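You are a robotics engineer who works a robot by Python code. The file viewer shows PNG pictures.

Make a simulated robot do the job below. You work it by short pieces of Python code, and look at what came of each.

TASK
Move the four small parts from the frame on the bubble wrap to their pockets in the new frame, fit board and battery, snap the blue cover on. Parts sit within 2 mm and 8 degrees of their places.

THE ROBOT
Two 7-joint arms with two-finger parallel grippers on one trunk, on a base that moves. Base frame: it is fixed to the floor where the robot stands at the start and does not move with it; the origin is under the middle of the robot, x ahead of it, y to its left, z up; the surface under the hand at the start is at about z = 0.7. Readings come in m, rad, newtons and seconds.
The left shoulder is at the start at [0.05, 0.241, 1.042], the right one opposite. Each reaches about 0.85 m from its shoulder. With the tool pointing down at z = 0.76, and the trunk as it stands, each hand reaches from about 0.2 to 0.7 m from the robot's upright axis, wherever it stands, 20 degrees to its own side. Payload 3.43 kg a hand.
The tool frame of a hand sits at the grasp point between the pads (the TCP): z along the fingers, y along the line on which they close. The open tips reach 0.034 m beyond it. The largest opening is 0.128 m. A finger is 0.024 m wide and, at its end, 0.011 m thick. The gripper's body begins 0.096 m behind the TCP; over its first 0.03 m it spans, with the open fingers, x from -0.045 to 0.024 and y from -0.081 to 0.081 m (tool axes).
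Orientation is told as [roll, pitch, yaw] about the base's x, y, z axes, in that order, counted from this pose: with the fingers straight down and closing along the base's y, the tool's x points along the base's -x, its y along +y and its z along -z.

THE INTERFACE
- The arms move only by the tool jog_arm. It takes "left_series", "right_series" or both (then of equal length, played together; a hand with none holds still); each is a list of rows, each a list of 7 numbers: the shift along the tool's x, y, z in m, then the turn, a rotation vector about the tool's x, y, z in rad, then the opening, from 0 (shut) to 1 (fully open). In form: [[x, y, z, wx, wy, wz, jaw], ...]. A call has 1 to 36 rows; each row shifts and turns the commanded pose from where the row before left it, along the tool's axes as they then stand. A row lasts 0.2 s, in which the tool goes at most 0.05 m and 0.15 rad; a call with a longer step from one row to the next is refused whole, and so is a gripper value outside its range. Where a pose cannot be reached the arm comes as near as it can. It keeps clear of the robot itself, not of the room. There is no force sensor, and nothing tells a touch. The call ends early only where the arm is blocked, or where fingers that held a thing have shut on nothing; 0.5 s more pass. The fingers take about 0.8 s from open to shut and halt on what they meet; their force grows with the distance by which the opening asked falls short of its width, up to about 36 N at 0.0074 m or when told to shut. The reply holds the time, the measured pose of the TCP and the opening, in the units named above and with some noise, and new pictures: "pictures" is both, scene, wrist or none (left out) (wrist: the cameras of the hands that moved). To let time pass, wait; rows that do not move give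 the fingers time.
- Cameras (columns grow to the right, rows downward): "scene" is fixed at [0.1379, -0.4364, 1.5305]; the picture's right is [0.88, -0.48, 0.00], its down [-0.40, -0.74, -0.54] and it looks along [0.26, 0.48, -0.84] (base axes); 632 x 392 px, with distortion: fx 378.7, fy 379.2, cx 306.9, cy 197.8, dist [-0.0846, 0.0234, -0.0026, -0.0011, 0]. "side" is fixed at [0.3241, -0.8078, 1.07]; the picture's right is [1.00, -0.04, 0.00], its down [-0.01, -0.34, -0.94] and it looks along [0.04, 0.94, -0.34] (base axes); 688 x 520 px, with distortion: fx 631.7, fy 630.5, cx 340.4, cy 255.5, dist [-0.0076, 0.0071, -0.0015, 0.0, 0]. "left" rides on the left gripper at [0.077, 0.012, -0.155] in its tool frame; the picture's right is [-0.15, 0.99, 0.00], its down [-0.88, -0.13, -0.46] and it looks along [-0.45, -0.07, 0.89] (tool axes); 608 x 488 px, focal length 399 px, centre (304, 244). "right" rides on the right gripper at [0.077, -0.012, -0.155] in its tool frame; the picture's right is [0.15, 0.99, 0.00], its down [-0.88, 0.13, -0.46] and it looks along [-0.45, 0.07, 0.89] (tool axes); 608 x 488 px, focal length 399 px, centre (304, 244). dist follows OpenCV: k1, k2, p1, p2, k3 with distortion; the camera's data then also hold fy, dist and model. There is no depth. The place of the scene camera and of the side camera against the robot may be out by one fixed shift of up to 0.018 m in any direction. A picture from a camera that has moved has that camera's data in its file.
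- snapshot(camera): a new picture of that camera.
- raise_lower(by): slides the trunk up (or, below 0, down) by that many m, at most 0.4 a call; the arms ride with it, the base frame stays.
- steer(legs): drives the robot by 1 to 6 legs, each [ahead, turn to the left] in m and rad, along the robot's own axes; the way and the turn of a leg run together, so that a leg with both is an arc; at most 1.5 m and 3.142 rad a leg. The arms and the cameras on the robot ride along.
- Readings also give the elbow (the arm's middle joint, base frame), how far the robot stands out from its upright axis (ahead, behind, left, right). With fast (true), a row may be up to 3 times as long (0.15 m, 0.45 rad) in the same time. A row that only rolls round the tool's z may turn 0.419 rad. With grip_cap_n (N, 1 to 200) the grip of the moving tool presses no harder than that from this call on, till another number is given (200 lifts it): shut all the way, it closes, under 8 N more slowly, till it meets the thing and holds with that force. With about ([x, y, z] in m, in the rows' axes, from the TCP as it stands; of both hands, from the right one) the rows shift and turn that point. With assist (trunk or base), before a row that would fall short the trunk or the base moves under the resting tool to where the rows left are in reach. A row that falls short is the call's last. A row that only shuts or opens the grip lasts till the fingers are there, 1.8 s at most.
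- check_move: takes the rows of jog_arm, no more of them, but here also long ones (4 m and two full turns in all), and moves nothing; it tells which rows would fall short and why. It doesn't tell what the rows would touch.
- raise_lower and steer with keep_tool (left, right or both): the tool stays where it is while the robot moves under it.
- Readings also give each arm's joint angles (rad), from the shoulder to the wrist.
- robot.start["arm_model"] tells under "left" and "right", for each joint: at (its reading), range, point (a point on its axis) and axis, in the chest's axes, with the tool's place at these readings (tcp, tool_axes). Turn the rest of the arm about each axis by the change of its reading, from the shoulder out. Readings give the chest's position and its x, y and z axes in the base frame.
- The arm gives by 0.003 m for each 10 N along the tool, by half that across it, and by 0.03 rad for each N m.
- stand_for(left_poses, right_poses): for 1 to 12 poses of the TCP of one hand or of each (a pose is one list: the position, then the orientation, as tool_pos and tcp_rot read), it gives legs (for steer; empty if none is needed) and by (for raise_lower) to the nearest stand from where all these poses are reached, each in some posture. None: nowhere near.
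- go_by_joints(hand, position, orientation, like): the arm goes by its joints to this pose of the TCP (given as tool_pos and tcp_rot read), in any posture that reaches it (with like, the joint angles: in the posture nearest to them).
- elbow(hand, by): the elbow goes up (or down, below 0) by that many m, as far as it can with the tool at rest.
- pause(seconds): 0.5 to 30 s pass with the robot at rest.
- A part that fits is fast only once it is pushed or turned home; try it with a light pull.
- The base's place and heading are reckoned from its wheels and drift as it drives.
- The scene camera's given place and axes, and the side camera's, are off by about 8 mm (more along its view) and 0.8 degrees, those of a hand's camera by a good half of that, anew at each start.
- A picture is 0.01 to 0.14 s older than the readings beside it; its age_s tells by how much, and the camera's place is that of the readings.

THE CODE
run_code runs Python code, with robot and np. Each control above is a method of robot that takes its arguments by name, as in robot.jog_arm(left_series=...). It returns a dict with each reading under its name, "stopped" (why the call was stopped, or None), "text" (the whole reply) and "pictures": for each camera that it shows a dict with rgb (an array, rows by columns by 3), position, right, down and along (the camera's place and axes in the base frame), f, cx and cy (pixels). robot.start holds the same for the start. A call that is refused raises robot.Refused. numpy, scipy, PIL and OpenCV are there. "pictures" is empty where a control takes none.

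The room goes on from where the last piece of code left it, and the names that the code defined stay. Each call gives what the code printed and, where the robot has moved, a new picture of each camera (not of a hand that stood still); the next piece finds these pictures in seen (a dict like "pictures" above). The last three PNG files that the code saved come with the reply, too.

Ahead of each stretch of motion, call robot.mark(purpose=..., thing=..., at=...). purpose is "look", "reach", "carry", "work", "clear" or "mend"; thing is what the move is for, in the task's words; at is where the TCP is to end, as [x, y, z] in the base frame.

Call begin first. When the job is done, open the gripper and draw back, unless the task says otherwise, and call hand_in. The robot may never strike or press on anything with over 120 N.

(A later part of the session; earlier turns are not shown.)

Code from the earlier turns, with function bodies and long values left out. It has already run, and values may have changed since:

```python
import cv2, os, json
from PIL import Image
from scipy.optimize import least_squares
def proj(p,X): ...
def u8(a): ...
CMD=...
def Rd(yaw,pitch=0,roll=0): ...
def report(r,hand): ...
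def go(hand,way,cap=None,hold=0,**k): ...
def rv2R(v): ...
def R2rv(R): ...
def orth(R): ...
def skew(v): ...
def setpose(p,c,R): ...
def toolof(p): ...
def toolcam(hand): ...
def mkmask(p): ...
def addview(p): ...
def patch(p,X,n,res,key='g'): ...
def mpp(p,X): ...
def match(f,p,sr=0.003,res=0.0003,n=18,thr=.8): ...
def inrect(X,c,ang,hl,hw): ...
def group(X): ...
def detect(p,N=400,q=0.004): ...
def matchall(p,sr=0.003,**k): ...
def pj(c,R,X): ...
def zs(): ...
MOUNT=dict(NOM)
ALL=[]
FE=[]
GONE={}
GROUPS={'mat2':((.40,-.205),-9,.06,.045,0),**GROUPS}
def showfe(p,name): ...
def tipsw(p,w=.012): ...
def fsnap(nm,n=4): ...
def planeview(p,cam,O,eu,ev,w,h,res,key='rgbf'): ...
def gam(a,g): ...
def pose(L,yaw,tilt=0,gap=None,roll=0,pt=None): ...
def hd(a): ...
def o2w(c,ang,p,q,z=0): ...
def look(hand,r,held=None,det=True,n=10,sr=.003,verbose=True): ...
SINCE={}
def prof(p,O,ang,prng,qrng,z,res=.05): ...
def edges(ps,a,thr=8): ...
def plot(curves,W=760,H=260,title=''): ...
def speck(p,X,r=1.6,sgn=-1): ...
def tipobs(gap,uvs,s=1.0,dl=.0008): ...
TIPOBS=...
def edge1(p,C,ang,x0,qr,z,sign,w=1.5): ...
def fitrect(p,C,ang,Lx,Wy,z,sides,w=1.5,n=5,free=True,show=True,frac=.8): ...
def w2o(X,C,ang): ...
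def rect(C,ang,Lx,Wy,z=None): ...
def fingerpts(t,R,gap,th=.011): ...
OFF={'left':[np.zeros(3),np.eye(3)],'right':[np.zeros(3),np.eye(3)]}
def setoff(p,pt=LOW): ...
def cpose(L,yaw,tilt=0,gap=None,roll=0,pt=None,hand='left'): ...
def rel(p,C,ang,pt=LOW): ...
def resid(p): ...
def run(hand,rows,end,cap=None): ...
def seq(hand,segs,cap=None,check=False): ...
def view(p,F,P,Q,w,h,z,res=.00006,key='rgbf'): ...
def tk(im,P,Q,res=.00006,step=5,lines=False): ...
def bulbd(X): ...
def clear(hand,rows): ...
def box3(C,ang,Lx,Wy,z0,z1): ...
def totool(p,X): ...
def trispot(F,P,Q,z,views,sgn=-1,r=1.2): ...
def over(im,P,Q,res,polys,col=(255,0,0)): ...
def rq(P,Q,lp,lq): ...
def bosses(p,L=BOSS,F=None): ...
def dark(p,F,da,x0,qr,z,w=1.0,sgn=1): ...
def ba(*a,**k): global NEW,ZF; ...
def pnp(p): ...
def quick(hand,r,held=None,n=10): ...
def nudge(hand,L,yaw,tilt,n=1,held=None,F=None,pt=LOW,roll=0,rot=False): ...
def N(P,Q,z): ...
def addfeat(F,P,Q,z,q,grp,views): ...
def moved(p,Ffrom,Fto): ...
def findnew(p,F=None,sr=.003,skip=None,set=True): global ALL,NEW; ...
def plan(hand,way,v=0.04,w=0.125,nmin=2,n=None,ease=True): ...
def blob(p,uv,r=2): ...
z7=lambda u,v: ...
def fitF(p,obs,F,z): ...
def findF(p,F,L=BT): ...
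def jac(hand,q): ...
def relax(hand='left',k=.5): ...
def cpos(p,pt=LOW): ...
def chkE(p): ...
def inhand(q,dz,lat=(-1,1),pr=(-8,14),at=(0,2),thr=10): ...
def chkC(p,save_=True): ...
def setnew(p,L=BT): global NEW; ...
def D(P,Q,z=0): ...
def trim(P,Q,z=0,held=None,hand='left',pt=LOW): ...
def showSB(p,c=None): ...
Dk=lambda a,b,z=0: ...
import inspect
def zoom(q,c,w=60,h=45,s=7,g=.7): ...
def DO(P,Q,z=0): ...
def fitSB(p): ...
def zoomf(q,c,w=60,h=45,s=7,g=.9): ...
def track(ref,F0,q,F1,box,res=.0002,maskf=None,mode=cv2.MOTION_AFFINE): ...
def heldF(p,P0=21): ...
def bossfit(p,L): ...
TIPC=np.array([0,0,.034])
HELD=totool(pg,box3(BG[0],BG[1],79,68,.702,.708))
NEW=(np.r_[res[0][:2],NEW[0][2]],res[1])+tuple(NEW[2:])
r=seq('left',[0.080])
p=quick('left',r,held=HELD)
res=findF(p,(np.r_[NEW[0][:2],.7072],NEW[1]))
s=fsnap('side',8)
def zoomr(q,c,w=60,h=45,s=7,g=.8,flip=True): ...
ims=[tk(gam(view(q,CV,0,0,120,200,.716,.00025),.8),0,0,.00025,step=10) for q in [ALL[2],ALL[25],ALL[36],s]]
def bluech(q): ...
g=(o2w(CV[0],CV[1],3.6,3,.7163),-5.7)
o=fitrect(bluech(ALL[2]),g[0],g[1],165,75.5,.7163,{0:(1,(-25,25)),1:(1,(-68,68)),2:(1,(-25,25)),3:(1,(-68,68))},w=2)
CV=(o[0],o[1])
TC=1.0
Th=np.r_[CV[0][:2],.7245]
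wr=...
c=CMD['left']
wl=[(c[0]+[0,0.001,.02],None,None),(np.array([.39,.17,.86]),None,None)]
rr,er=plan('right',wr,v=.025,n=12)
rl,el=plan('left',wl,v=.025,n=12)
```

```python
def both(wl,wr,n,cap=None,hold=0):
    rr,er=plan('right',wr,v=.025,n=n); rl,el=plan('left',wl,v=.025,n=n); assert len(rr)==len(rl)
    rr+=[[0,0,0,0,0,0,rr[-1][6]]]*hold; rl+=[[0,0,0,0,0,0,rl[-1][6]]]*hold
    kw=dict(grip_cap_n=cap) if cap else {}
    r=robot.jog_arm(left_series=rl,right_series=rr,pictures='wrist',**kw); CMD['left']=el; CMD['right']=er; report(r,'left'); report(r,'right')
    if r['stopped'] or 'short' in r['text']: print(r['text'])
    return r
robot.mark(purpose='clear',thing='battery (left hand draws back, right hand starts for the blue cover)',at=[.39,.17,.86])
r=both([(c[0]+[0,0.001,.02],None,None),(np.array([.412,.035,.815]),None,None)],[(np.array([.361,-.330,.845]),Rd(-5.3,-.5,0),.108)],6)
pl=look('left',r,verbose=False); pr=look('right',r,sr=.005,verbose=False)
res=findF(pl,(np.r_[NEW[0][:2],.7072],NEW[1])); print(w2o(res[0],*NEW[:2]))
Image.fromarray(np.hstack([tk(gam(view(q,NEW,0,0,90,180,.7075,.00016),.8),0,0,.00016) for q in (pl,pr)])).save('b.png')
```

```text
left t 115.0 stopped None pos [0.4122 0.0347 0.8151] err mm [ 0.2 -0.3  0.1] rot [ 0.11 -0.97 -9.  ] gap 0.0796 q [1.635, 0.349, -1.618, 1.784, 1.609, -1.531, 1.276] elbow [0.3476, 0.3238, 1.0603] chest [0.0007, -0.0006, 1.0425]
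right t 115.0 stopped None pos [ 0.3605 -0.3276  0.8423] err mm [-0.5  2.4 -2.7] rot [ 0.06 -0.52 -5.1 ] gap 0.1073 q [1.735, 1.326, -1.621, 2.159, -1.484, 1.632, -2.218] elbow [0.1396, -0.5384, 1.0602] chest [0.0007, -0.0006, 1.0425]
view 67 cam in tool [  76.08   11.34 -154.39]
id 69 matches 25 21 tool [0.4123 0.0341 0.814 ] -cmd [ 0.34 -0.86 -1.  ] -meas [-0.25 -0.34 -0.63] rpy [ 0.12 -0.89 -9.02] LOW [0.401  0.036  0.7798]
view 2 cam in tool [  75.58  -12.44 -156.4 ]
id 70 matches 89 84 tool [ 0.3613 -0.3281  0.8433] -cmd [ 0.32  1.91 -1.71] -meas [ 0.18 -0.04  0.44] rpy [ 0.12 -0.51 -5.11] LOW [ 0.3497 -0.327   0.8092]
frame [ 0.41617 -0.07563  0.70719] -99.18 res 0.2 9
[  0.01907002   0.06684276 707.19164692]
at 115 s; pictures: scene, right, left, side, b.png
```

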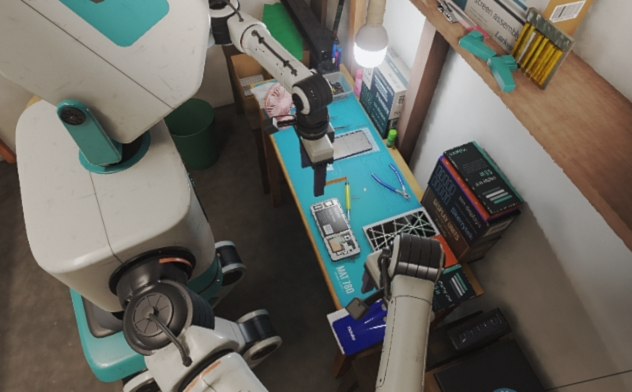

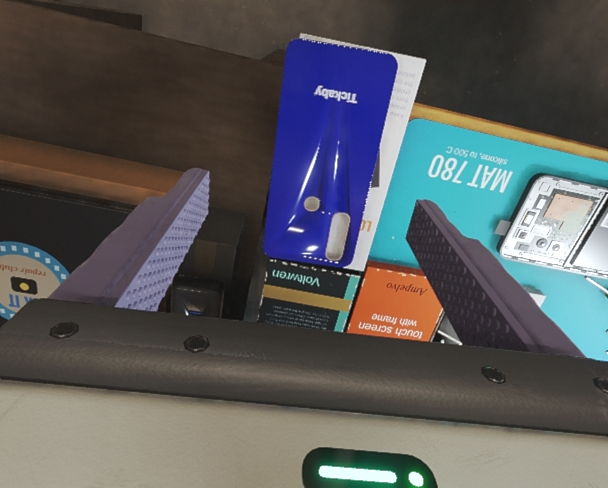

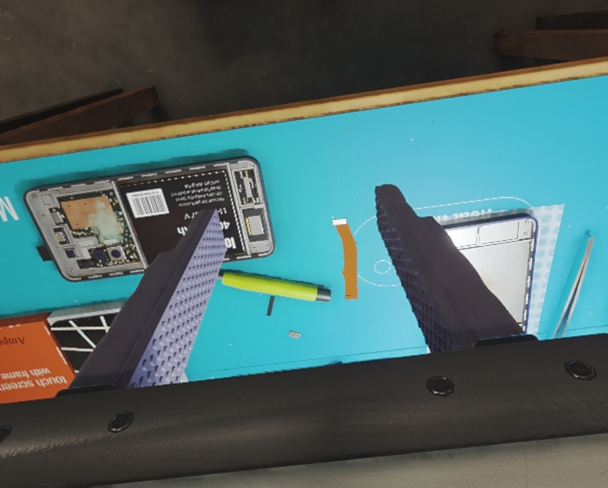

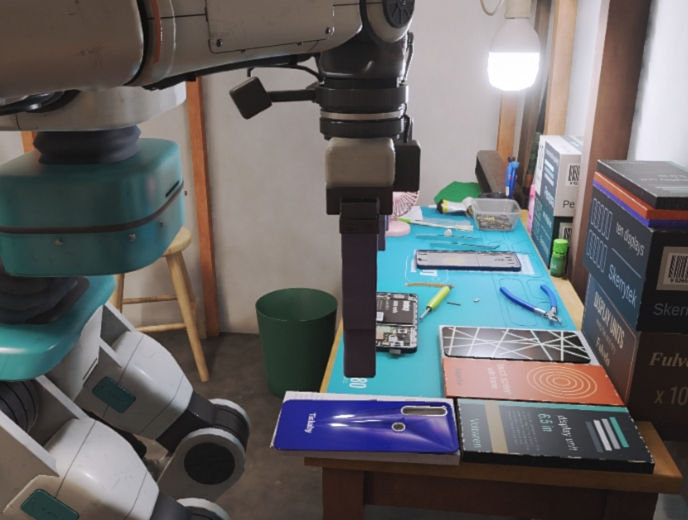

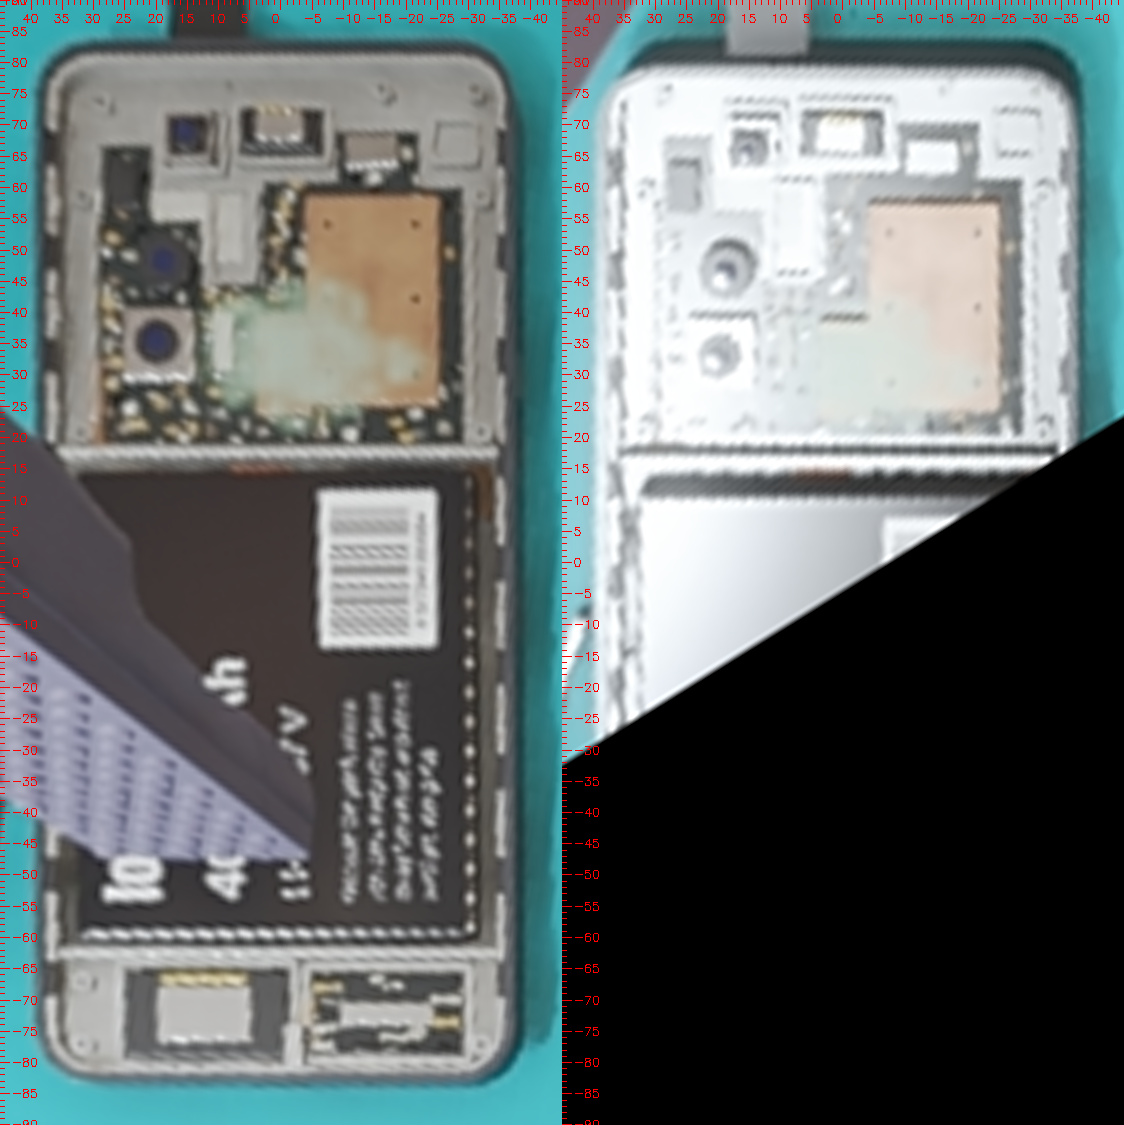

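```python
print(MOUNT['right'][0],MOUNT['left'][0],TIPOBS)
def tipcheck(q):
    t,R=toolof(q); ims=[]
    for sg in (-1,1):
        g=q['gap']/2; P=np.array([[.012,sg*g,.034],[-.012,sg*g,.034],[.012,sg*(g+.011),.034],[.012,sg*g,.010]]); X=t+P@R.T; uv=proj(q,X); s=12;w=28;h=24
        im=zoomr(q,X[0],w,h,s,flip=False); pts=((uv-uv[0])+[w,h])*s
        for k in (1,2,3): cv2.line(im,tuple(pts[0].round().astype(int).tolist()),tuple(pts[k].round().astype(int).tolist()),(255,0,0),1)
        ims.append(im)
    return np.hstack(ims)
Image.fromarray(np.vstack([tipcheck(ALL[64]),tipcheck(pr)])).save('a.png')
for q in (ALL[2],pr):
    for z in (.7158,.7168): o=fitrect(bluech(q),CV[0],CV[1],164.5,75.3,z,{0:(1,(-25,25)),1:(1,(-68,68)),2:(1,(-25,25)),3:(1,(-68,68))},w=2)
for f in FE:
    if f['grp'] in('cover','box') and len(f['obs'])>=3: print(f['grp'],w2o(f['X'],*CV).round(1),len(f['obs']),end=' ; ')
```

```text
[ 0.07573184 -0.01673487 -0.16361632] [ 0.07984193  0.01292784 -0.15704281] {'left': [([0.0112, -0.06475, 0.034], array([169.6, 215.6]), 1.0), ([-0.0112, -0.06435, 0.034], array([181.5, 255.5]), 2.0), ([0.0112, 0.06475, 0.034], array([424.2, 178.7]), 1.0), ([-0.0112, 0.06435, 0.034], array([423.6, 222. ]), 2.0), ([0.0112, -0.055650000000000005, 0.034], array([187.2, 212.5]), 1.0), ([-0.0112, -0.05525, 0.034], array([199.3, 252. ]), 2.0), ([0.0112, 0.055650000000000005, 0.034], array([404.7, 181.6]), 1.0), ([-0.0112, 0.05525, 0.034], array([405.3, 223.5]), 2.0), ([0.0112, -0.01805, 0.034], array([259.3, 202.6]), 1.0), ([-0.0112, -0.017650000000000002, 0.034], array([268.2, 242.5]), 2.0), ([0.0112, 0.01805, 0.034], array([330. , 191.6]), 1.0)], 'right': [([0.0112, -0.0648, 0.034], array([187.8, 167. ]), 1.0), ([-0.0112, -0.0644, 0.034], array([188.3, 210. ]), 2.0), ([0.0112,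 0.0648, 0.034], array([435.2, 201.8]), 1.0), ([-0.0112, 0.0644, 0.034], array([423.4, 239.5]), 2.0)]}
rect [ 0.36866 -0.31618  0.7158 ] ang -5.50 L 164.64 W 75.41 res 0.19 20
rect [ 0.36842 -0.3163   0.7168 ] ang -5.52 L 164.22 W 75.21 res 0.19 20
rect [ 0.36871 -0.31605  0.7158 ] ang -5.47 L 164.53 W 75.38 res 0.19 20
rect [ 0.36841 -0.31613  0.7168 ] ang -5.46 L 163.94 W 75.12 res 0.19 20
box [ 88.7  48.  714.9] 9 ; box [101.1  11.8 714.4] 6 ; box [165.9   1.2 714.2] 5 ; box [ 92.5  39.5 715.5] 10 ; box [180.9  -9.8 713.6] 5 ; box [130.6  35.  715.6] 11 ; box [ 98.6 -24.6 713. ] 6 ; box [165.4  21.3 714.8] 10 ; box [182.1 -25.4 713.1] 5 ; box [122.3 -30.3 712.9] 6 ; box [173.8  13.2 714.6] 6 ; box [109.9 -30.9 712.7] 3 ; box [  7.   42.6 713.7] 7 ; box [110.9  35.2 715.5] 11 ; box [ 87.5 -17.6 713.3] 6 ; box [ 88.9  32.  715.1] 3 ; box [ 87.4  -9.8 713.5] 5 ; cover [ 36.2  26.  717.4] 6 ; box [ 79.8  55.3 714.1] 5 ; cover [ 32.7   0.8 716.9] 3 ; box [103.1  -0.4 714.1] 6 ; box [ 86.9 -27.6 712.9] 3 ; cover [ 25.8  -0.5 716.2] 3 ; box [ 88.5  -0.8 713.9] 3 ; box [135.3 -19.  713.1] 5 ; box [137.5  28.  715. ] 10 ; box [181.2   4.8 714.2] 5 ; box [ 97.9 -13.5 713.5] 6 ; box [152.9  26.3 715.1] 10 ; box [140.8  58.4 715.8] 7 ; box [150.3 -27.1 713. ] 5 ; box [129.5  68.7 715.8] 8 ; box [ 81.8  83.3 715.7] 10 ; box [144.1 110.9 715.6] 10 ; box [ 96.8  84.  715.8] 10 ; box [ 95.5  75.6 715.8] 12 ; box [ 94.2  92.7 715.8] 8 ; box [152.2   7.1 714.4] 4 ; box [203.1 198.8 714.8] 6 ; box [130.9 204.  714.7] 11 ; box [119.8 171.7 716.8] 6 ; box [123.9 185.2 717. ] 6 ; box [192.2 199.6 714.7] 5 ; box [102.2 179.5 716.8] 6 ; box [165.6 189.4 716.6] 6 ; box [103.  205.6 717.1] 23 ; box [122.9 164.  716.8] 6 ; box [191.9 183.3 716.9] 3 ; box [ 95.  203.6 716.4] 25 ; box [132.  168.9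 717. ] 6 ; box [106.4 191.7 716.6] 6 ; box [166.3 201.4 715.5] 6 ; box [148.  163.9 716.8] 6 ; box [116.9 158.6 716.8] 6 ; box [157.7 172.5 716.7] 6 ; box [131.1 179.3 717.1] 6 ; box [ 87.6 136.7 715.4] 4 ; box [127.2 -28.7 712.9] 6 ; box [163.5  14.  714.6] 6 ; box [ 80.7  48.3 713.8] 6 ; box [ 89.1 210.1 714.1] 18 ; cover [ 70.9  16.6 716.1] 3 ; cover [ 39.2  39.7 713.3] 4 ; box [ 97.7 103.2 715.8] 12 ; box [135.8  -9.  713.8] 3 ; box [146.4  18.6 714.9] 3 ; box [150.3 -15.2 713.5] 5 ; box [101.4 198.1 717.1] 25 ; box [ 88.3 202.5 715.4] 13 ; box [ 94.6 208.4 716.3] 28 ; box [-48.2 216.9 694.2] 10 ; box [-43.7 213.8 698.4] 9 ; box [117.4 177.2 716.8] 7 ; box [-47.  217.4 695.2] 10 ; box [107.6 212.  716.9] 14 ; cover [  8.2  43.9 713.9] 5 ; cover [ 39.6  38.7 714.1] 4 ; box [-64.8 159.4 715. ] 3 ; box [ 88.   51.4 698.1] 3 ; cover [ 46.3  46.7 714.9] 3 ; box [160.5 196.9 717.1] 11 ; box [167.6 195.3 717.2] 5 ; box [122.5 178.3 716.7] 15 ; box [ 91.  151.  717.2] 10 ; box [145.5 158.4 717. ] 11 ; box [100.8 175.2 717. ] 13 ; box [128.1 180.2 717.1] 14 ; box [151.6 159.7 717.1] 11 ; box [ 93.7 135.1 717. ] 11 ; box [157.5 148.  717. ] 10 ; box [165.9 146.7 717.1] 10 ; box [114.4 133.7 716.8] 9 ; box [149.7 154.7 716.9] 11 ; box [108.9 134.  716.6] 10 ; box [185.5 125.8 713.6] 5 ; box [140.5 131.1 716.2] 11 ; box [135.  131.6 716.2] 12 ; box [152.8 173.6 717.1] 11 ; box [140.2 163.6 716.9] 12 ; box [154.6 167.8 717.1] 11 ; box [143.8 169.7 717. ] 6 ; box [142.  111.5 715.8] 9 ; box [194.6  82.1 715.7] 6 ; box [ 84.4 129.1 715.6] 11 ; box [141.6 102.2 715.7] 6 ; box [129.7  96.5 715.7] 11 ; box [134.2  99.2 715.7] 11 ; box [139.6  71.2 715.7] 7 ; box [162.9 205.3 713.7] 10 ; box [136.6  84.2 715.8] 7 ; box [131.1  77.1 715.8] 13 ; box [107.3 198.6 717.2] 15 ; box [ 82.8 134.3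 713.9] 6 ; box [ 86.7 216.3 711. ] 6 ; box [ 78.3 154.7 703.5] 5 ; box [197.6 201.5 714.7] 7 ; box [163.2 205.4 713.7] 11 ; box [176.  205.4 714.9] 8 ; box [125.8 172.1 717.1] 15 ; box [137.7 170.7 716.8] 14 ; box [107.4 206.7 717. ] 14 ; box [121.4 159.6 717.1] 15 ; box [ 99.3  -4.9 713.8] 6 ; cover [ 32.8  -7.4 716.4] 3 ; cover [ 29.6  24.5 717.2] 3 ; box [ 94.6  46.7 715.5] 3 ; box [101.2  25.  714.9] 10 ;
at 115 s; pictures: a.png
```

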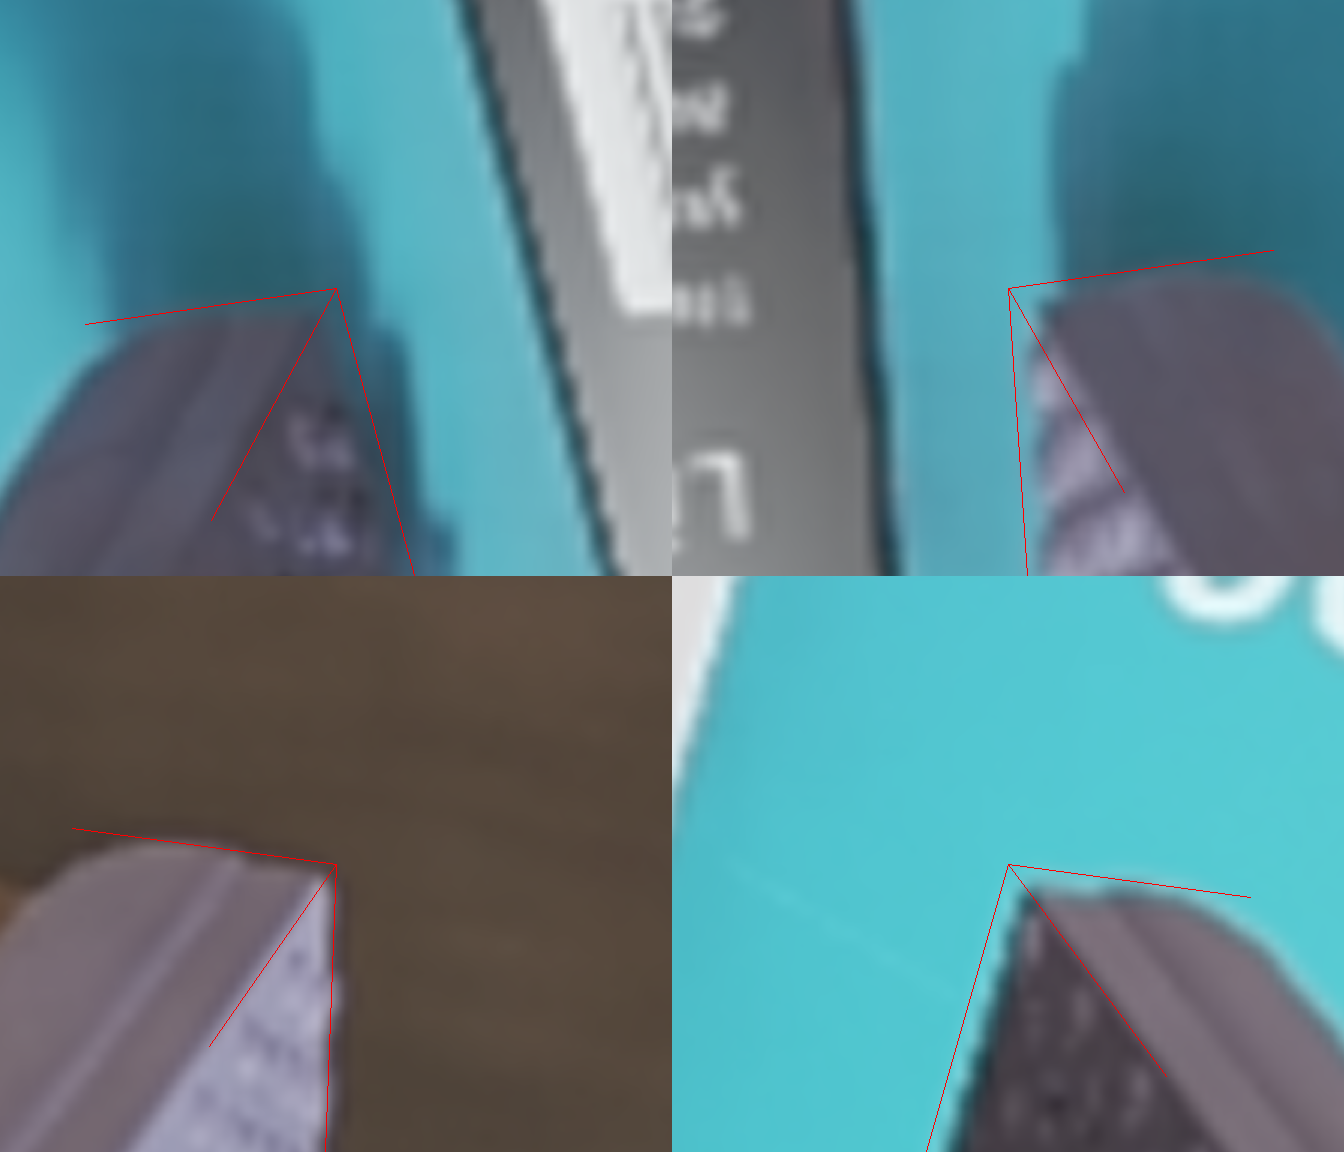

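```python
CV=(np.array([.36865,-.3161,.7160]),-5.48)
Th=np.r_[CV[0][:2],.7235]
robot.mark(purpose='reach',thing='blue cover',at=pose(np.r_[Th[:2],.7146],CV[1],TC,pt=TIPC)[0].round(4).tolist())
OFF['right']=[np.array([.0005,.0012,-.0008]),np.eye(3)]
wr=[cpose(Th+[0,-.001,.02],CV[1],TC,.092,pt=TIPC,hand='right'),cpose(Th+[0,0,.003],CV[1],TC,.087,pt=TIPC,hand='right'),cpose(Th,CV[1],TC,.087,pt=TIPC,hand='right')]
r=both([(np.array([.39,.17,.86]),None,None)],wr,8,hold=1)
p=look('right',r,sr=.004,verbose=True); rel(p,*CV,pt=TIPC); setoff(p,TIPC); pc0=p
print(MOUNT['right'][0])
for q in (ALL[2],pr,p):
    for z in (.7150,.7160): o=fitrect(bluech(q),CV[0],CV[1],164.5,75.3,z,{0:(1,(-25,25)),1:(1,(-68,-10)),2:(1,(-25,25)),3:(1,(-68,-10))},w=2)
Image.fromarray(np.hstack([tk(gam(view(q,CV,0,5,120,190,.7143,.00018),.8),0,5,.00018,step=10) for q in (pr,p)])).save('b.png')
```

```text
left t 117.0 stopped None pos [0.3911 0.1689 0.8582] err mm [ 1.1 -1.1 -1.8] rot [ 0.   -1.09 -9.  ] gap 0.0796 q [1.723, 0.799, -1.569, 2.061, 1.7, -1.611, 1.108] elbow [0.2797, 0.4492, 1.0781] chest [-0.0002, 0.0007, 1.0429]
right t 117.0 stopped None pos [ 0.366  -0.3167  0.7575] err mm [-1.6  0.5 -0.8] rot [ 0.11 -1.2  -5.56] gap 0.0873 q [1.557, 1.283, -1.731, 2.152, -1.686, 1.415, -2.166] elbow [0.1569, -0.5339, 1.0363] chest [-0.0002, 0.0007, 1.0429]
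view 3 cam in tool [  75.28  -11.65 -154.64]
ZM 0.70299 feat 610 obs 5375 med px 0.114 p90 0.53
left mount mm [ 2.83  1.33 -1.74] mrad [-11.9   4.2  -2.4] sd [0.09 0.08 0.19 0.28 0.32 0.41]
right mount mm [-1.31 -5.17 -8.23] mrad [-10.5   4.    2.5] sd [0.37 0.34 0.37 1.1  1.21 0.89]
id 71 matches 53 45 tool [ 0.3669 -0.317   0.757 ] -cmd [-0.66  0.24 -1.33] -meas [ 0.09 -0.23 -0.2 ] rpy [ 0.11 -1.17 -5.48] LOW [ 0.3557 -0.3159  0.7227]
LOW rel [ -0.96  -1.   722.97] dyaw -0.00 roll 0.11 tilt 1.17
offset mm [-0.56  0.29 -1.33] deg [ 0.09 -0.18 -0.  ]
[ 0.07569469 -0.01677192 -0.16353351]
rect [ 0.36885 -0.31608  0.715  ] ang -5.51 L 164.95 W 75.51 res 0.15 20
rect [ 0.36861 -0.31618  0.716  ] ang -5.52 L 164.55 W 75.32 res 0.14 20
rect [ 0.36896 -0.31587  0.715  ] ang -5.50 L 164.97 W 75.75 res 0.21 20
rect [ 0.36865 -0.31596  0.716  ] ang -5.53 L 164.39 W 75.50 res 0.22 20
rect [ 0.36917 -0.31563  0.715  ] ang -5.51 L 165.48 W 75.97 res 0.23 20
rect [ 0.36876 -0.31566  0.716  ] ang -5.52 L 164.68 W 75.60 res 0.22 20
at 117 s; pictures: scene, right, left, side, b.png
```

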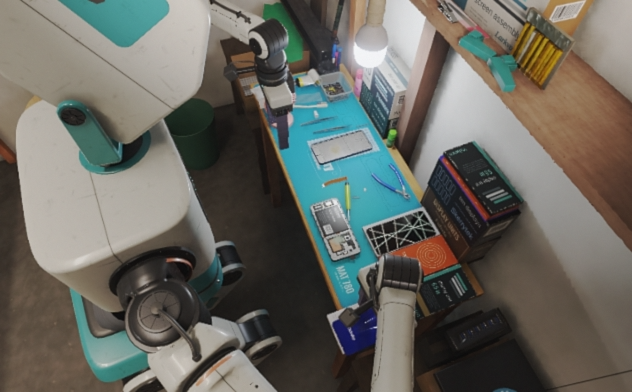

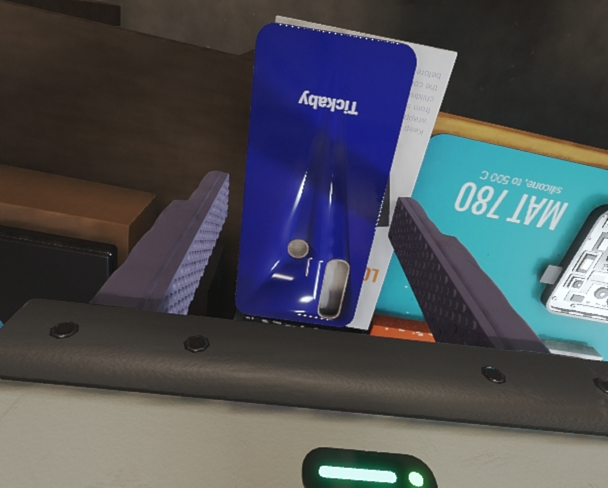

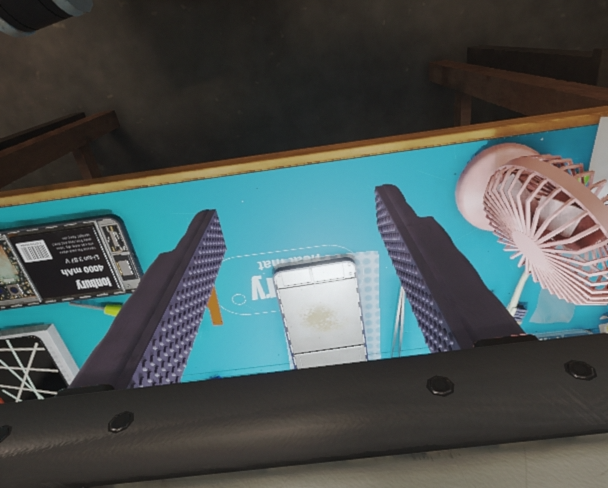

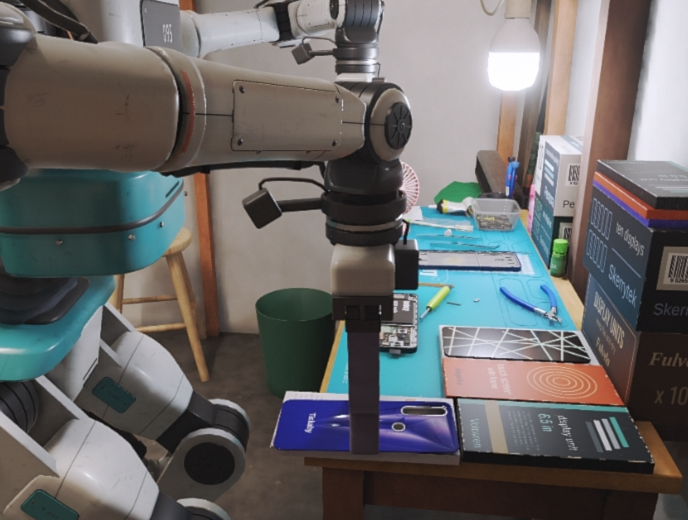

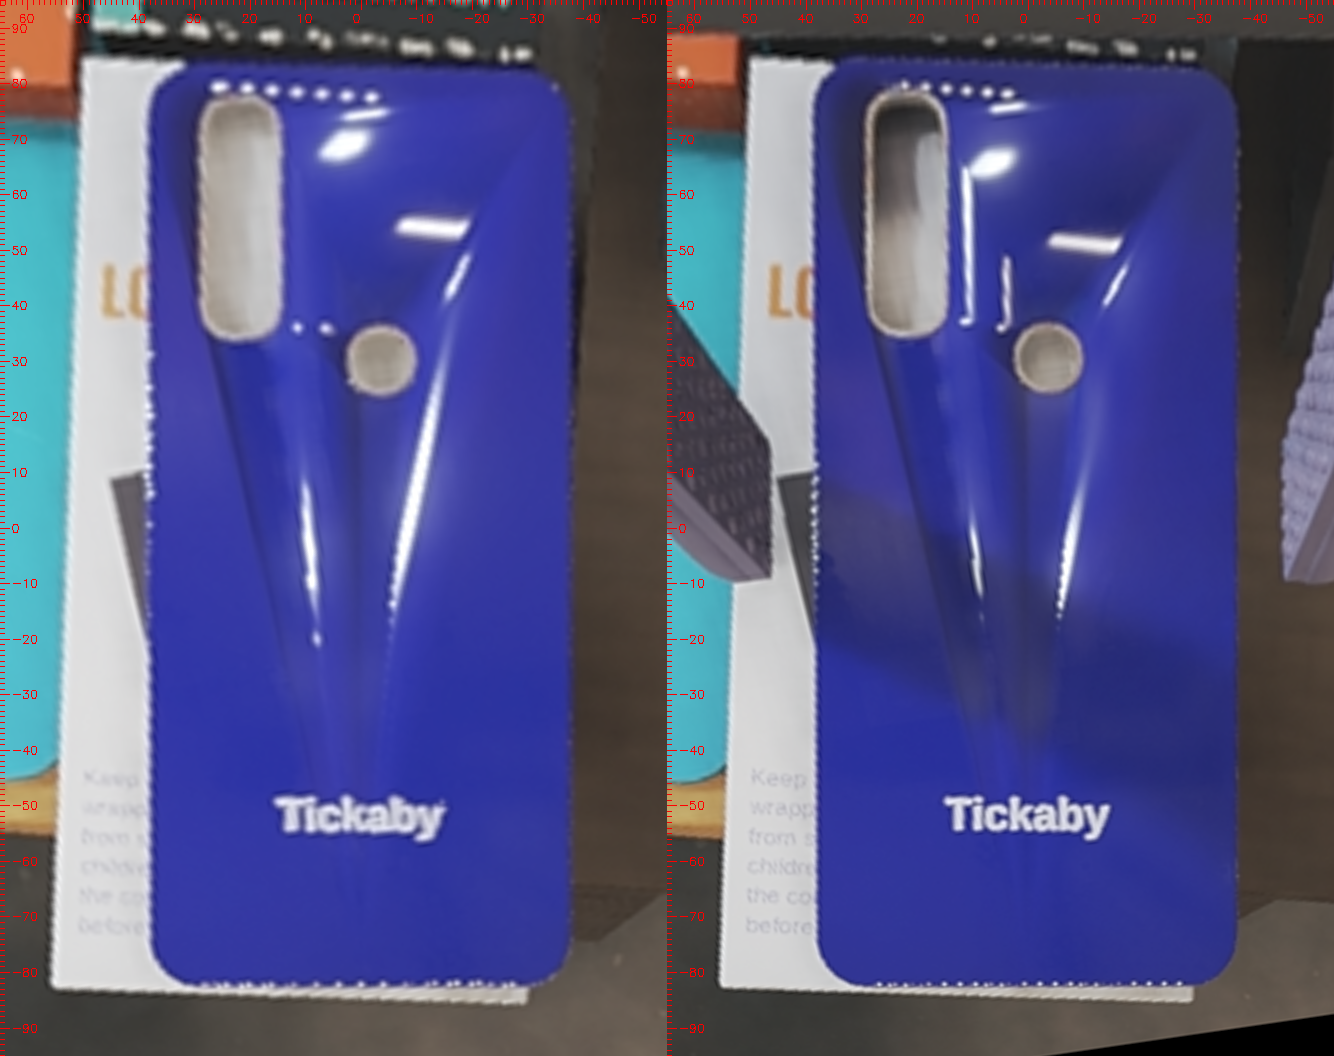

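```python
CV=(np.array([.36855,-.31568,.7165]),-5.52)
c=CMD['right']; r=go('right',[(c[0]+[.0005,.0011,-.0085],None,.084)],n=3,hold=1)
p=look('right',r,verbose=False); rel(p,*CV,pt=TIPC); setoff(p,TIPC); pc1=p
for q in (pc0,p): o=fitrect(bluech(q),CV[0],CV[1],164.5,75.3,.7165,{0:(1,(-25,25)),1:(1,(-68,-20)),2:(1,(-25,25)),3:(1,(-68,-20))},w=2)
for f in FE:
    X=w2o(f['X'],*CV)
    if abs(X[0])<86 and abs(X[1])<58 and len(f['obs'])>=3: print(f['grp'],X.round(1),len(f['obs']),end=' ; ')
s=fsnap('side',8); Image.fromarray(zoomr(s,CV[0],110,45,6,flip=False)).save('a.png')
```

```text
right t 117.8 stopped None pos [ 0.3673 -0.3165  0.7493] err mm [-0.8 -0.4 -0.5] rot [ 0.11 -1.09 -5.5 ] gap 0.084 q [1.541, 1.271, -1.738, 2.143, -1.702, 1.398, -2.159] elbow [0.1579, -0.5311, 1.0356] chest [-0.0, 0.0006, 1.0429]
view 4 cam in tool [  75.74   -9.98 -155.39]
id 72 matches 59 53 tool [ 0.3682 -0.3154  0.7495] -cmd [ 0.15  0.71 -0.25] -meas [0.13 0.38 0.15] rpy [ 0.08 -1.15 -5.49] LOW [ 0.357  -0.3143  0.7153]
LOW rel [  0.32   0.26 715.55] dyaw 0.03 roll 0.08 tilt 1.15
offset mm [ 0.25  0.75 -0.25] deg [ 0.07 -0.16 -0.  ]
rect [ 0.3685  -0.31572  0.7165 ] ang -5.60 L 164.23 W 75.55 res 0.23 20
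rect [ 0.36835 -0.31569  0.7165 ] ang -5.43 L 163.89 W 75.31 res 0.10 20
box [-80.9  55.  708.6] 4 ; cover [-51.3 -12.8 714.8] 4 ; cover [-50.6  12.6 719.3] 4 ; box [  7.1  42.1 713.7] 7 ; cover [-80.6  36.3 716.6] 4 ; cover [ 35.2  12.9 720.2] 3 ; cover [-84.5 -29.2 710.1] 3 ; cover [ 36.3  25.3 717.3] 8 ; box [ 79.9  54.8 714.1] 5 ; cover [ 32.9   0.  716.7] 5 ; cover [-50.3   0.4 718.2] 4 ; cover [ 26.   -1.2 716.1] 5 ; box [ 80.8  47.8 713.8] 6 ; cover [ 71.   16.1 716.1] 3 ; cover [ 39.3  39.2 713.3] 4 ; cover [  8.2  43.5 714. ] 5 ; cover [ 39.7  38.2 714.1] 5 ; cover [ 48.1  44.8 713.7] 4 ; cover [-49.4  -6.8 716.6] 4 ; cover [ 32.9  -8.  716.5] 5 ; cover [ 29.7  24.  717.1] 5 ; cover [-54.2   7.4 720. ] 4 ; cover [ 27.3  -9.5 717.1] 3 ; box [ 39.5  44.6 713.7] 8 ; cover [-80.1 -35.  709.9] 4 ;
at 118 s; pictures: scene, right, side, a.png
```

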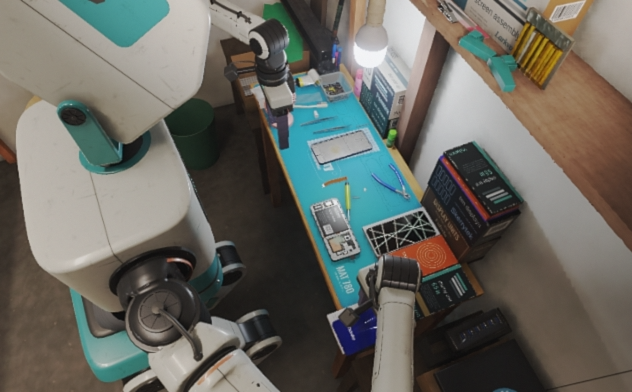

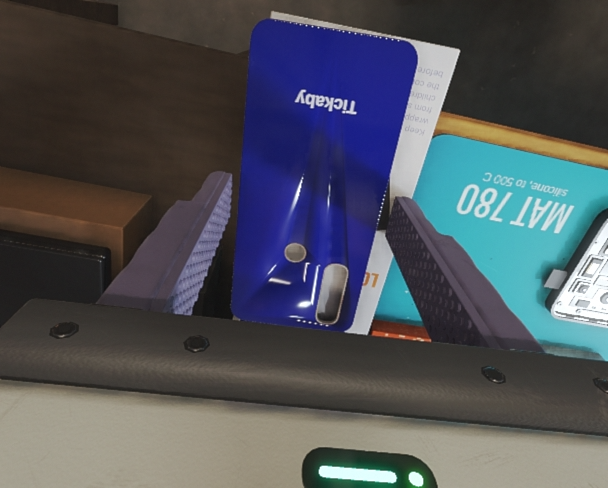

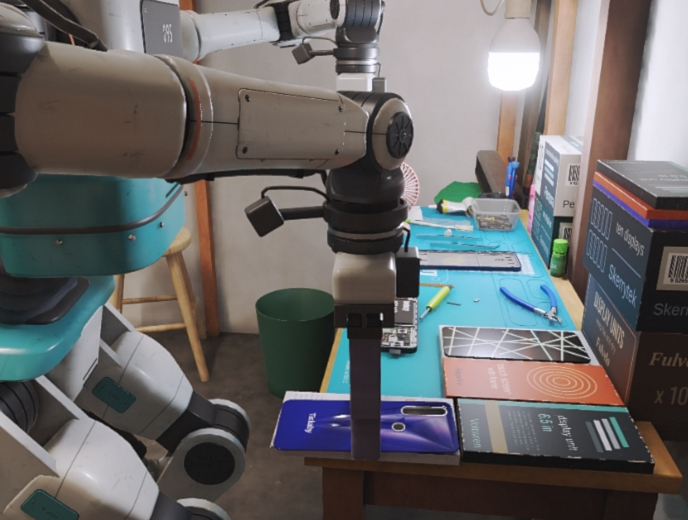

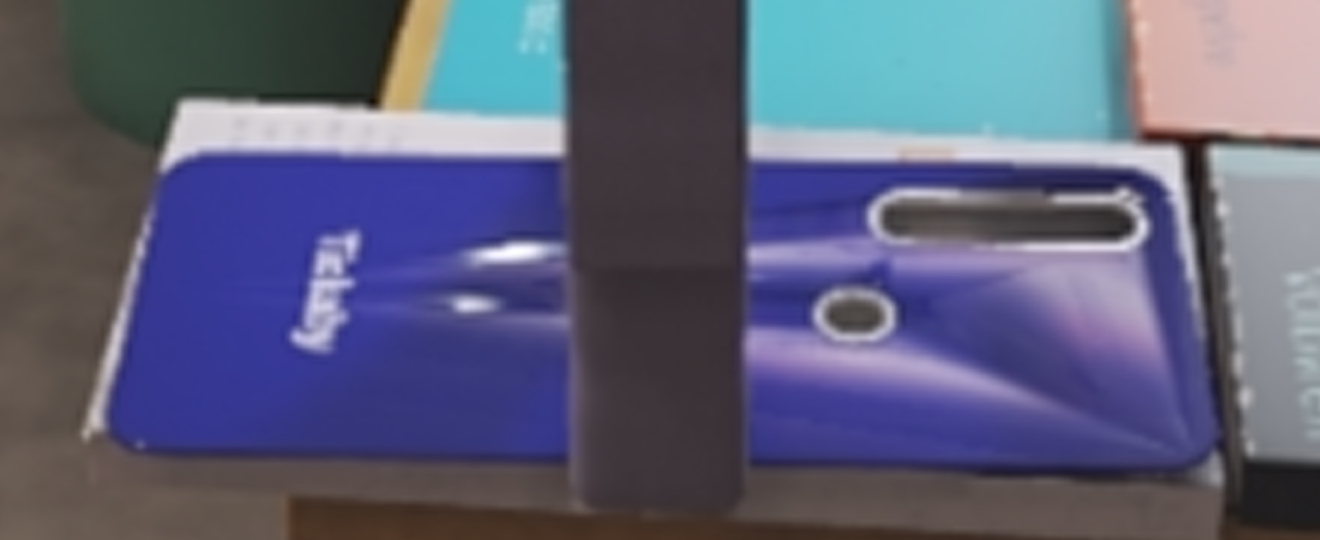

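```python
GONE['cover']=len(ALL)
c=CMD['right']
r=seq('right',[([(c[0]+[0,0,-.0010],None,None)],dict(n=1)),([(None,None,.081)],dict(n=2)),0.0],cap=6)
p=quick('right',r); rel(p,*CV,pt=TIPC); setoff(p,TIPC); pg=p
CS={0:(1,(-25,25)),1:(1,(-68,-20)),2:(1,(-25,25)),3:(1,(-68,-20))}
def fitC(q,F,z=None,L=164.1,W=75.4,sides=None,w=1.5):
    """fit the cover outline on six stretches"""
    q2=bluech(q); C=np.r_[F[0][:2],F[0][2] if z is None else z]; ang=F[1]
    SS=sides or [(0,(-26,26)),(1,(-68,-18)),(1,(18,68)),(2,(-26,26)),(3,(-68,-18)),(3,(18,68))]
    for it in range(3):
        A=[];b=[]
        for s,rg in SS:
            h=L/2 if s%2==0 else W/2; e=np.linspace(*rg,5)
            for i in range(4):
                x,g=edge1(q2,C,ang+90*s,h,(e[i],e[i+1]),C[2],1,w if it==0 else 1)
                if g>8: A.append([np.cos(s*np.pi/2),np.sin(s*np.pi/2),-(e[i]+e[i+1])/2,.5*(s%2==0),.5*(s%2)]); b.append(x-h)
        A=np.array(A);b=np.array(b); x=least_squares(lambda x:np.r_[A@x-b,.01*x[3:]],np.zeros(5),loss='soft_l1',f_scale=.15).x
        C=o2w(C,ang,x[0],x[1],C[2]); ang+=np.degrees(x[2]); L+=x[3]; W+=x[4]
    print('cover',C.round(5),'%.2f L %.2f W %.2f'%(ang,L,W),'res',(b-A@x).round(1).tolist()); return C,ang
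CG=fitC(p,CV); rel(p,*CG,pt=TIPC)
Image.fromarray(tk(gam(view(p,CG,0,0,120,190,.7165,.00016),.8),0,0,.00016,step=10)).save('b.png')
```

```text
right t 119.4 stopped None pos [ 0.3694 -0.3154  0.7471] err mm [ 1.3  0.7 -1.7] rot [ 0.11 -1.09 -5.56] gap 0.0727 q [1.538, 1.271, -1.738, 2.143, -1.703, 1.396, -2.159] elbow [0.1579, -0.5311, 1.0356] chest [-0.0001, 0.0006, 1.0429]
view 5 cam in tool [  77.29  -12.12 -157.82]
id 73 matches 41 35 -meas [-1.23  0.12  0.15] LOW [ 0.3567 -0.3144  0.7143]
LOW rel [  0.13   0.1  714.54] dyaw 0.05 roll 0.09 tilt 1.11
offset mm [ 0.04  0.61 -0.26] deg [ 0.08 -0.11  0.01]
cover [ 0.36793 -0.31515  0.7165 ] -5.41 L 162.87 W 75.12 res [-0.1, -0.1, 0.0, 0.1, 0.1, 0.1, 0.2, 0.1, -0.1, -0.1, -0.1, -0.1, -0.1, 0.1, 0.0, 0.0, -0.2, -0.2, -0.1, -0.0, -0.1, 0.1, 0.1, 0.2]
LOW rel [  0.8   -0.37 714.54] dyaw -0.07 roll 0.09 tilt 1.11
at 119 s; pictures: scene, right, side, b.png
```

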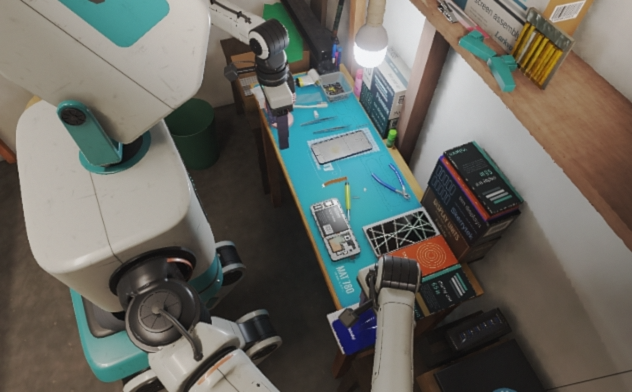

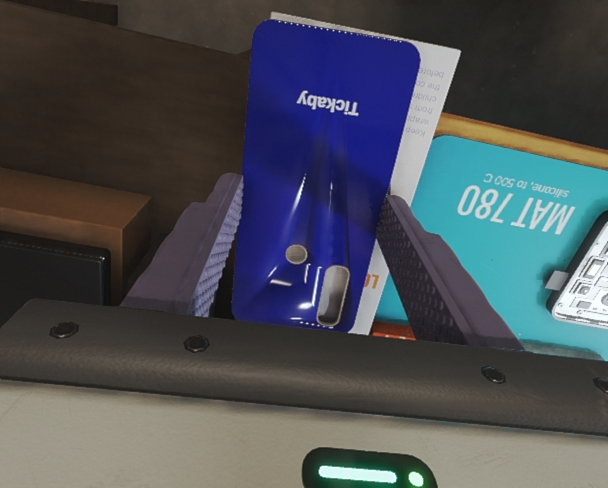

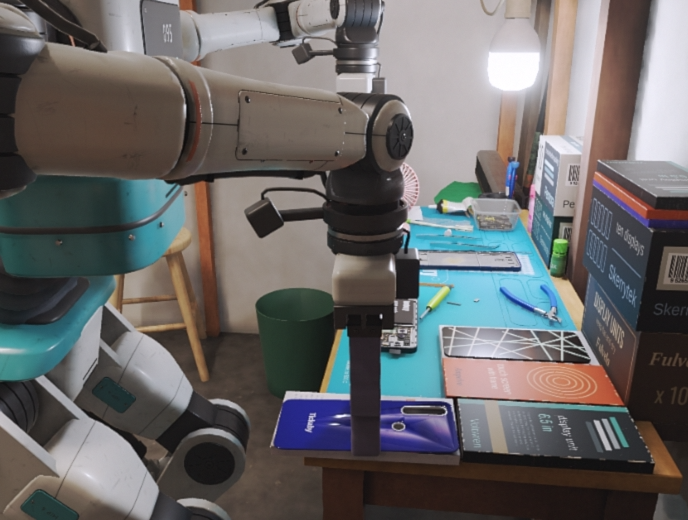

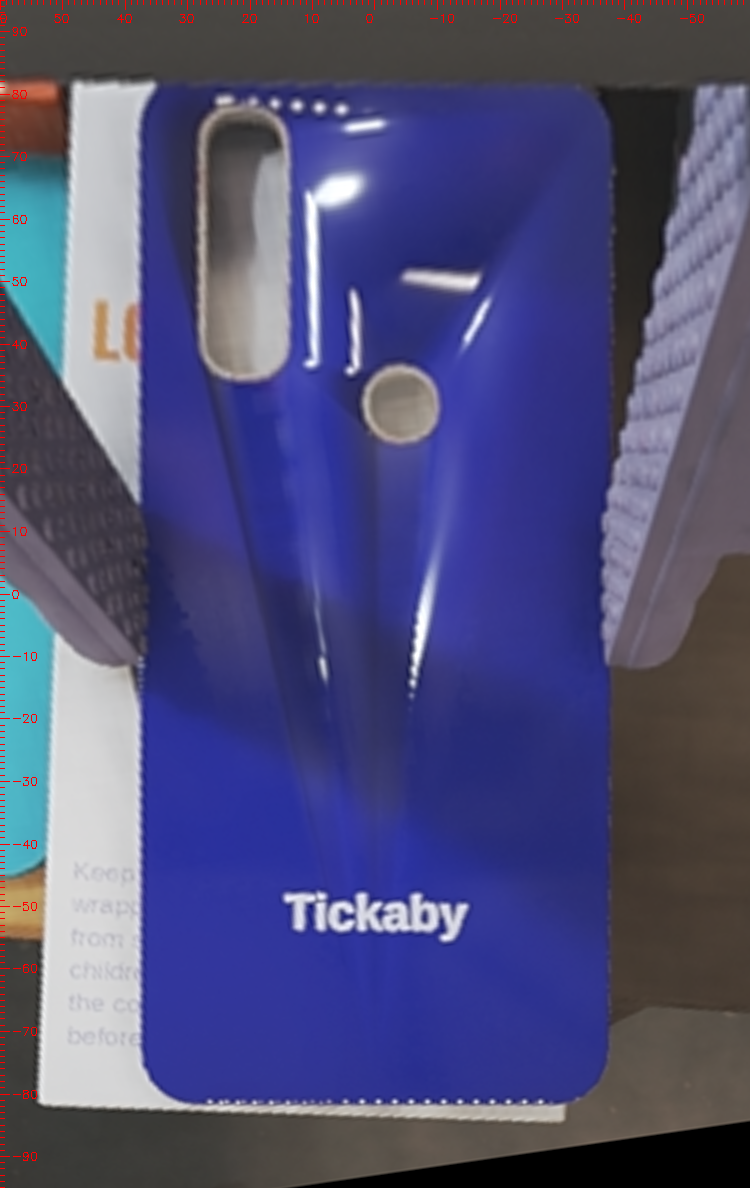

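```python
def match_(q):
    q2=dict(q); a=q['rgbf'].astype(np.float32); q2['rgbf']=np.repeat(a[...,1:2]-a[...,0:1]+60,3,2); return q2
for i in (25,51,54,63,66,68,69,11):
    q=ALL[i]
    try: res=findF(q,(np.r_[NEW[0][:2],.7072],NEW[1]))
    except Exception as e: print(i,e); continue
    F=(res[0],res[1]); zz=res[0][2]-.001
    for nm,a,pr_,qr in [('top',0,(78,88),(-22,-5)),('bot',180,(78,88),(18,26)),('left',90,(34,43),(-10,5)),('right',270,(34,43),(-20,10))]:
        c=prof(q,F[0],F[1]+a,pr_,qr,zz); print('  ',i,nm,'tan %.2f'%c[2],edges(c[0],c[1],18))
CG=fitC(pg,CV,sides=[(1,(-68,-18)),(1,(18,68)),(2,(-26,26)),(3,(-68,-18)),(3,(18,68))]); rel(pg,*CG,pt=TIPC)
for q in (ALL[2],pr,pc0): fitC(q,CV)
```

```text
frame [ 0.41793 -0.0754   0.7053 ] -98.9 res 0.65 7
   25 top tan 0.18 [(80.4, -29)]
   25 bot tan 0.94 [(78.9, -63), (79.55, -63), (81.05, -83)]
   25 left tan 1.32 [(36.25, -74), (40.35, 41), (42.0, -47)]
   25 right tan -0.79 [(34.2, -86), (40.1, 30)]
frame [ 0.41697 -0.07595  0.70679] -99.19 res 0.6 9
   51 top tan 0.97 [(83.15, -80), (85.8, 51)]
   51 bot tan 0.00 [(79.45, 22), (81.25, 51), (82.4, -43), (83.85, 94)]
   51 left tan 1.05 [(34.95, -56), (38.35, 22), (39.75, -39), (42.55, 43)]
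   51 right tan -0.60 [(34.2, -25), (35.45, -38), (39.9, 36)]
frame [ 0.4171  -0.07609  0.70637] -99.12 res 0.66 9
   54 top tan 1.02 [(83.45, -80), (86.15, 49)]
   54 bot tan -0.02 [(79.45, 76), (80.75, -47), (81.5, 34), (82.5, -73), (87.4, 52)]
   54 left tan 1.08 [(35.15, -51), (38.5, 28), (40.25, -43), (42.1, 37), (42.65, 38)]
   54 right tan -0.62 [(35.25, -38), (39.85, 35)]
frame [ 0.41597 -0.0756   0.70733] -99.23 res 0.05 5
   63 top tan 0.63 [(78.45, -29), (80.45, 41), (81.75, -98), (84.15, 29)]
   63 bot tan 0.23 []
   63 left tan 0.13 [(34.2, -37), (35.75, 35), (36.75, -48), (38.6, 47)]
   63 right tan 0.26 [(35.2, -57), (36.15, 29), (37.1, -55), (39.25, -28), (42.1, 26)]
frame [ 0.4161  -0.07565  0.70726] -99.23 res 0.07 6
   66 top tan 0.60 [(80.45, 45), (81.7, -96), (84.0, 38)]
   66 bot tan 0.24 [(79.2, 145), (80.4, -195), (81.45, 188), (82.45, -101)]
   66 left tan 0.60 [(39.0, 23), (40.55, 56)]
   66 right tan -0.22 [(35.45, -25), (38.65, 29)]
frame [ 0.41616 -0.07559  0.70736] -99.25 res 0.06 6
   68 top tan 0.61 [(80.55, 42), (81.75, -89), (84.05, 39)]
   68 bot tan 0.25 [(79.1, 126), (80.45, -223), (81.4, 202), (82.45, -82)]
   68 left tan 0.63 [(36.75, 59), (38.25, -61), (40.55, 51)]
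   68 right tan -0.23 [(34.5, 55), (35.45, -63), (37.05, -25), (38.75, 29)]
frame [ 0.41616 -0.07563  0.70721] -99.18 res 0.19 9
   69 top tan 0.77 [(82.2, -70), (84.6, 40)]
   69 bot tan -0.14 [(78.7, 99), (80.05, -41), (81.5, -59), (83.95, 38)]
   69 left tan 0.54 []
   69 right tan -0.25 [(34.4, 46), (35.5, -44), (37.1, -23), (38.75, 21)]
frame [ 0.41648 -0.07503  0.70713] -99.33 res 0.46 10
   11 top tan 0.83 [(78.4, -58), (81.1, 69), (82.4, -114), (83.6, 20), (85.0, 39)]
   11 bot tan 0.13 [(81.0, -37), (81.8, 39), (82.9, -108)]
   11 left tan -0.54 [(34.2, -23), (35.8, -95), (39.8, 67)]
   11 right tan 0.98 [(34.85, -85), (38.0, 40), (39.4, -50), (40.85, 25)]
cover [ 0.36854 -0.31521  0.7165 ] -5.40 L 164.10 W 75.12 res [0.1, 0.2, 0.2, 0.1, -0.1, -0.1, -0.1, -0.1, -0.1, 0.1, 0.0, 0.0, -0.2, -0.2, -0.1, -0.1, 0.0, 0.2, 0.1, 0.2]
LOW rel [  0.18  -0.37 714.54] dyaw -0.08 roll 0.09 tilt 1.11
cover [ 0.36847 -0.31632  0.7165 ] -5.50 L 164.38 W 75.18 res [-0.3, -0.1, 0.2, 0.3, 0.2, 0.2, -0.0, -0.2, 0.1, -0.1, -0.2, -0.1, -0.0, 0.1, -0.1, 0.0, -0.0, -0.0, 0.0, -0.0, 0.0, 0.0, -0.0, 0.0]
cover [ 0.36849 -0.31612  0.7165 ] -5.42 L 164.20 W 75.19 res [-0.4, -0.2, 0.1, 0.4, 0.2, 0.3, 0.3, -0.3, 0.0, -0.1, -0.1, -0.2, -0.0, 0.1, 0.0, -0.1, -0.1, -0.1, -0.0, 0.0, 0.1, 0.1, 0.0, 0.0]
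cover [ 0.36851 -0.31586  0.7165 ] -5.35 L 164.25 W 75.10 res [-0.6, -0.2, 0.2, 0.6, 0.2, 0.2, 0.3, 0.1, -0.0, -0.2, -0.2, -0.2, 0.0, 0.0, -0.1, 0.0, -0.2, -0.1, -0.1, -0.1, 0.1, 0.0, 0.1, 0.1]
at 119 s; pictures: none, as the robot has not moved
```

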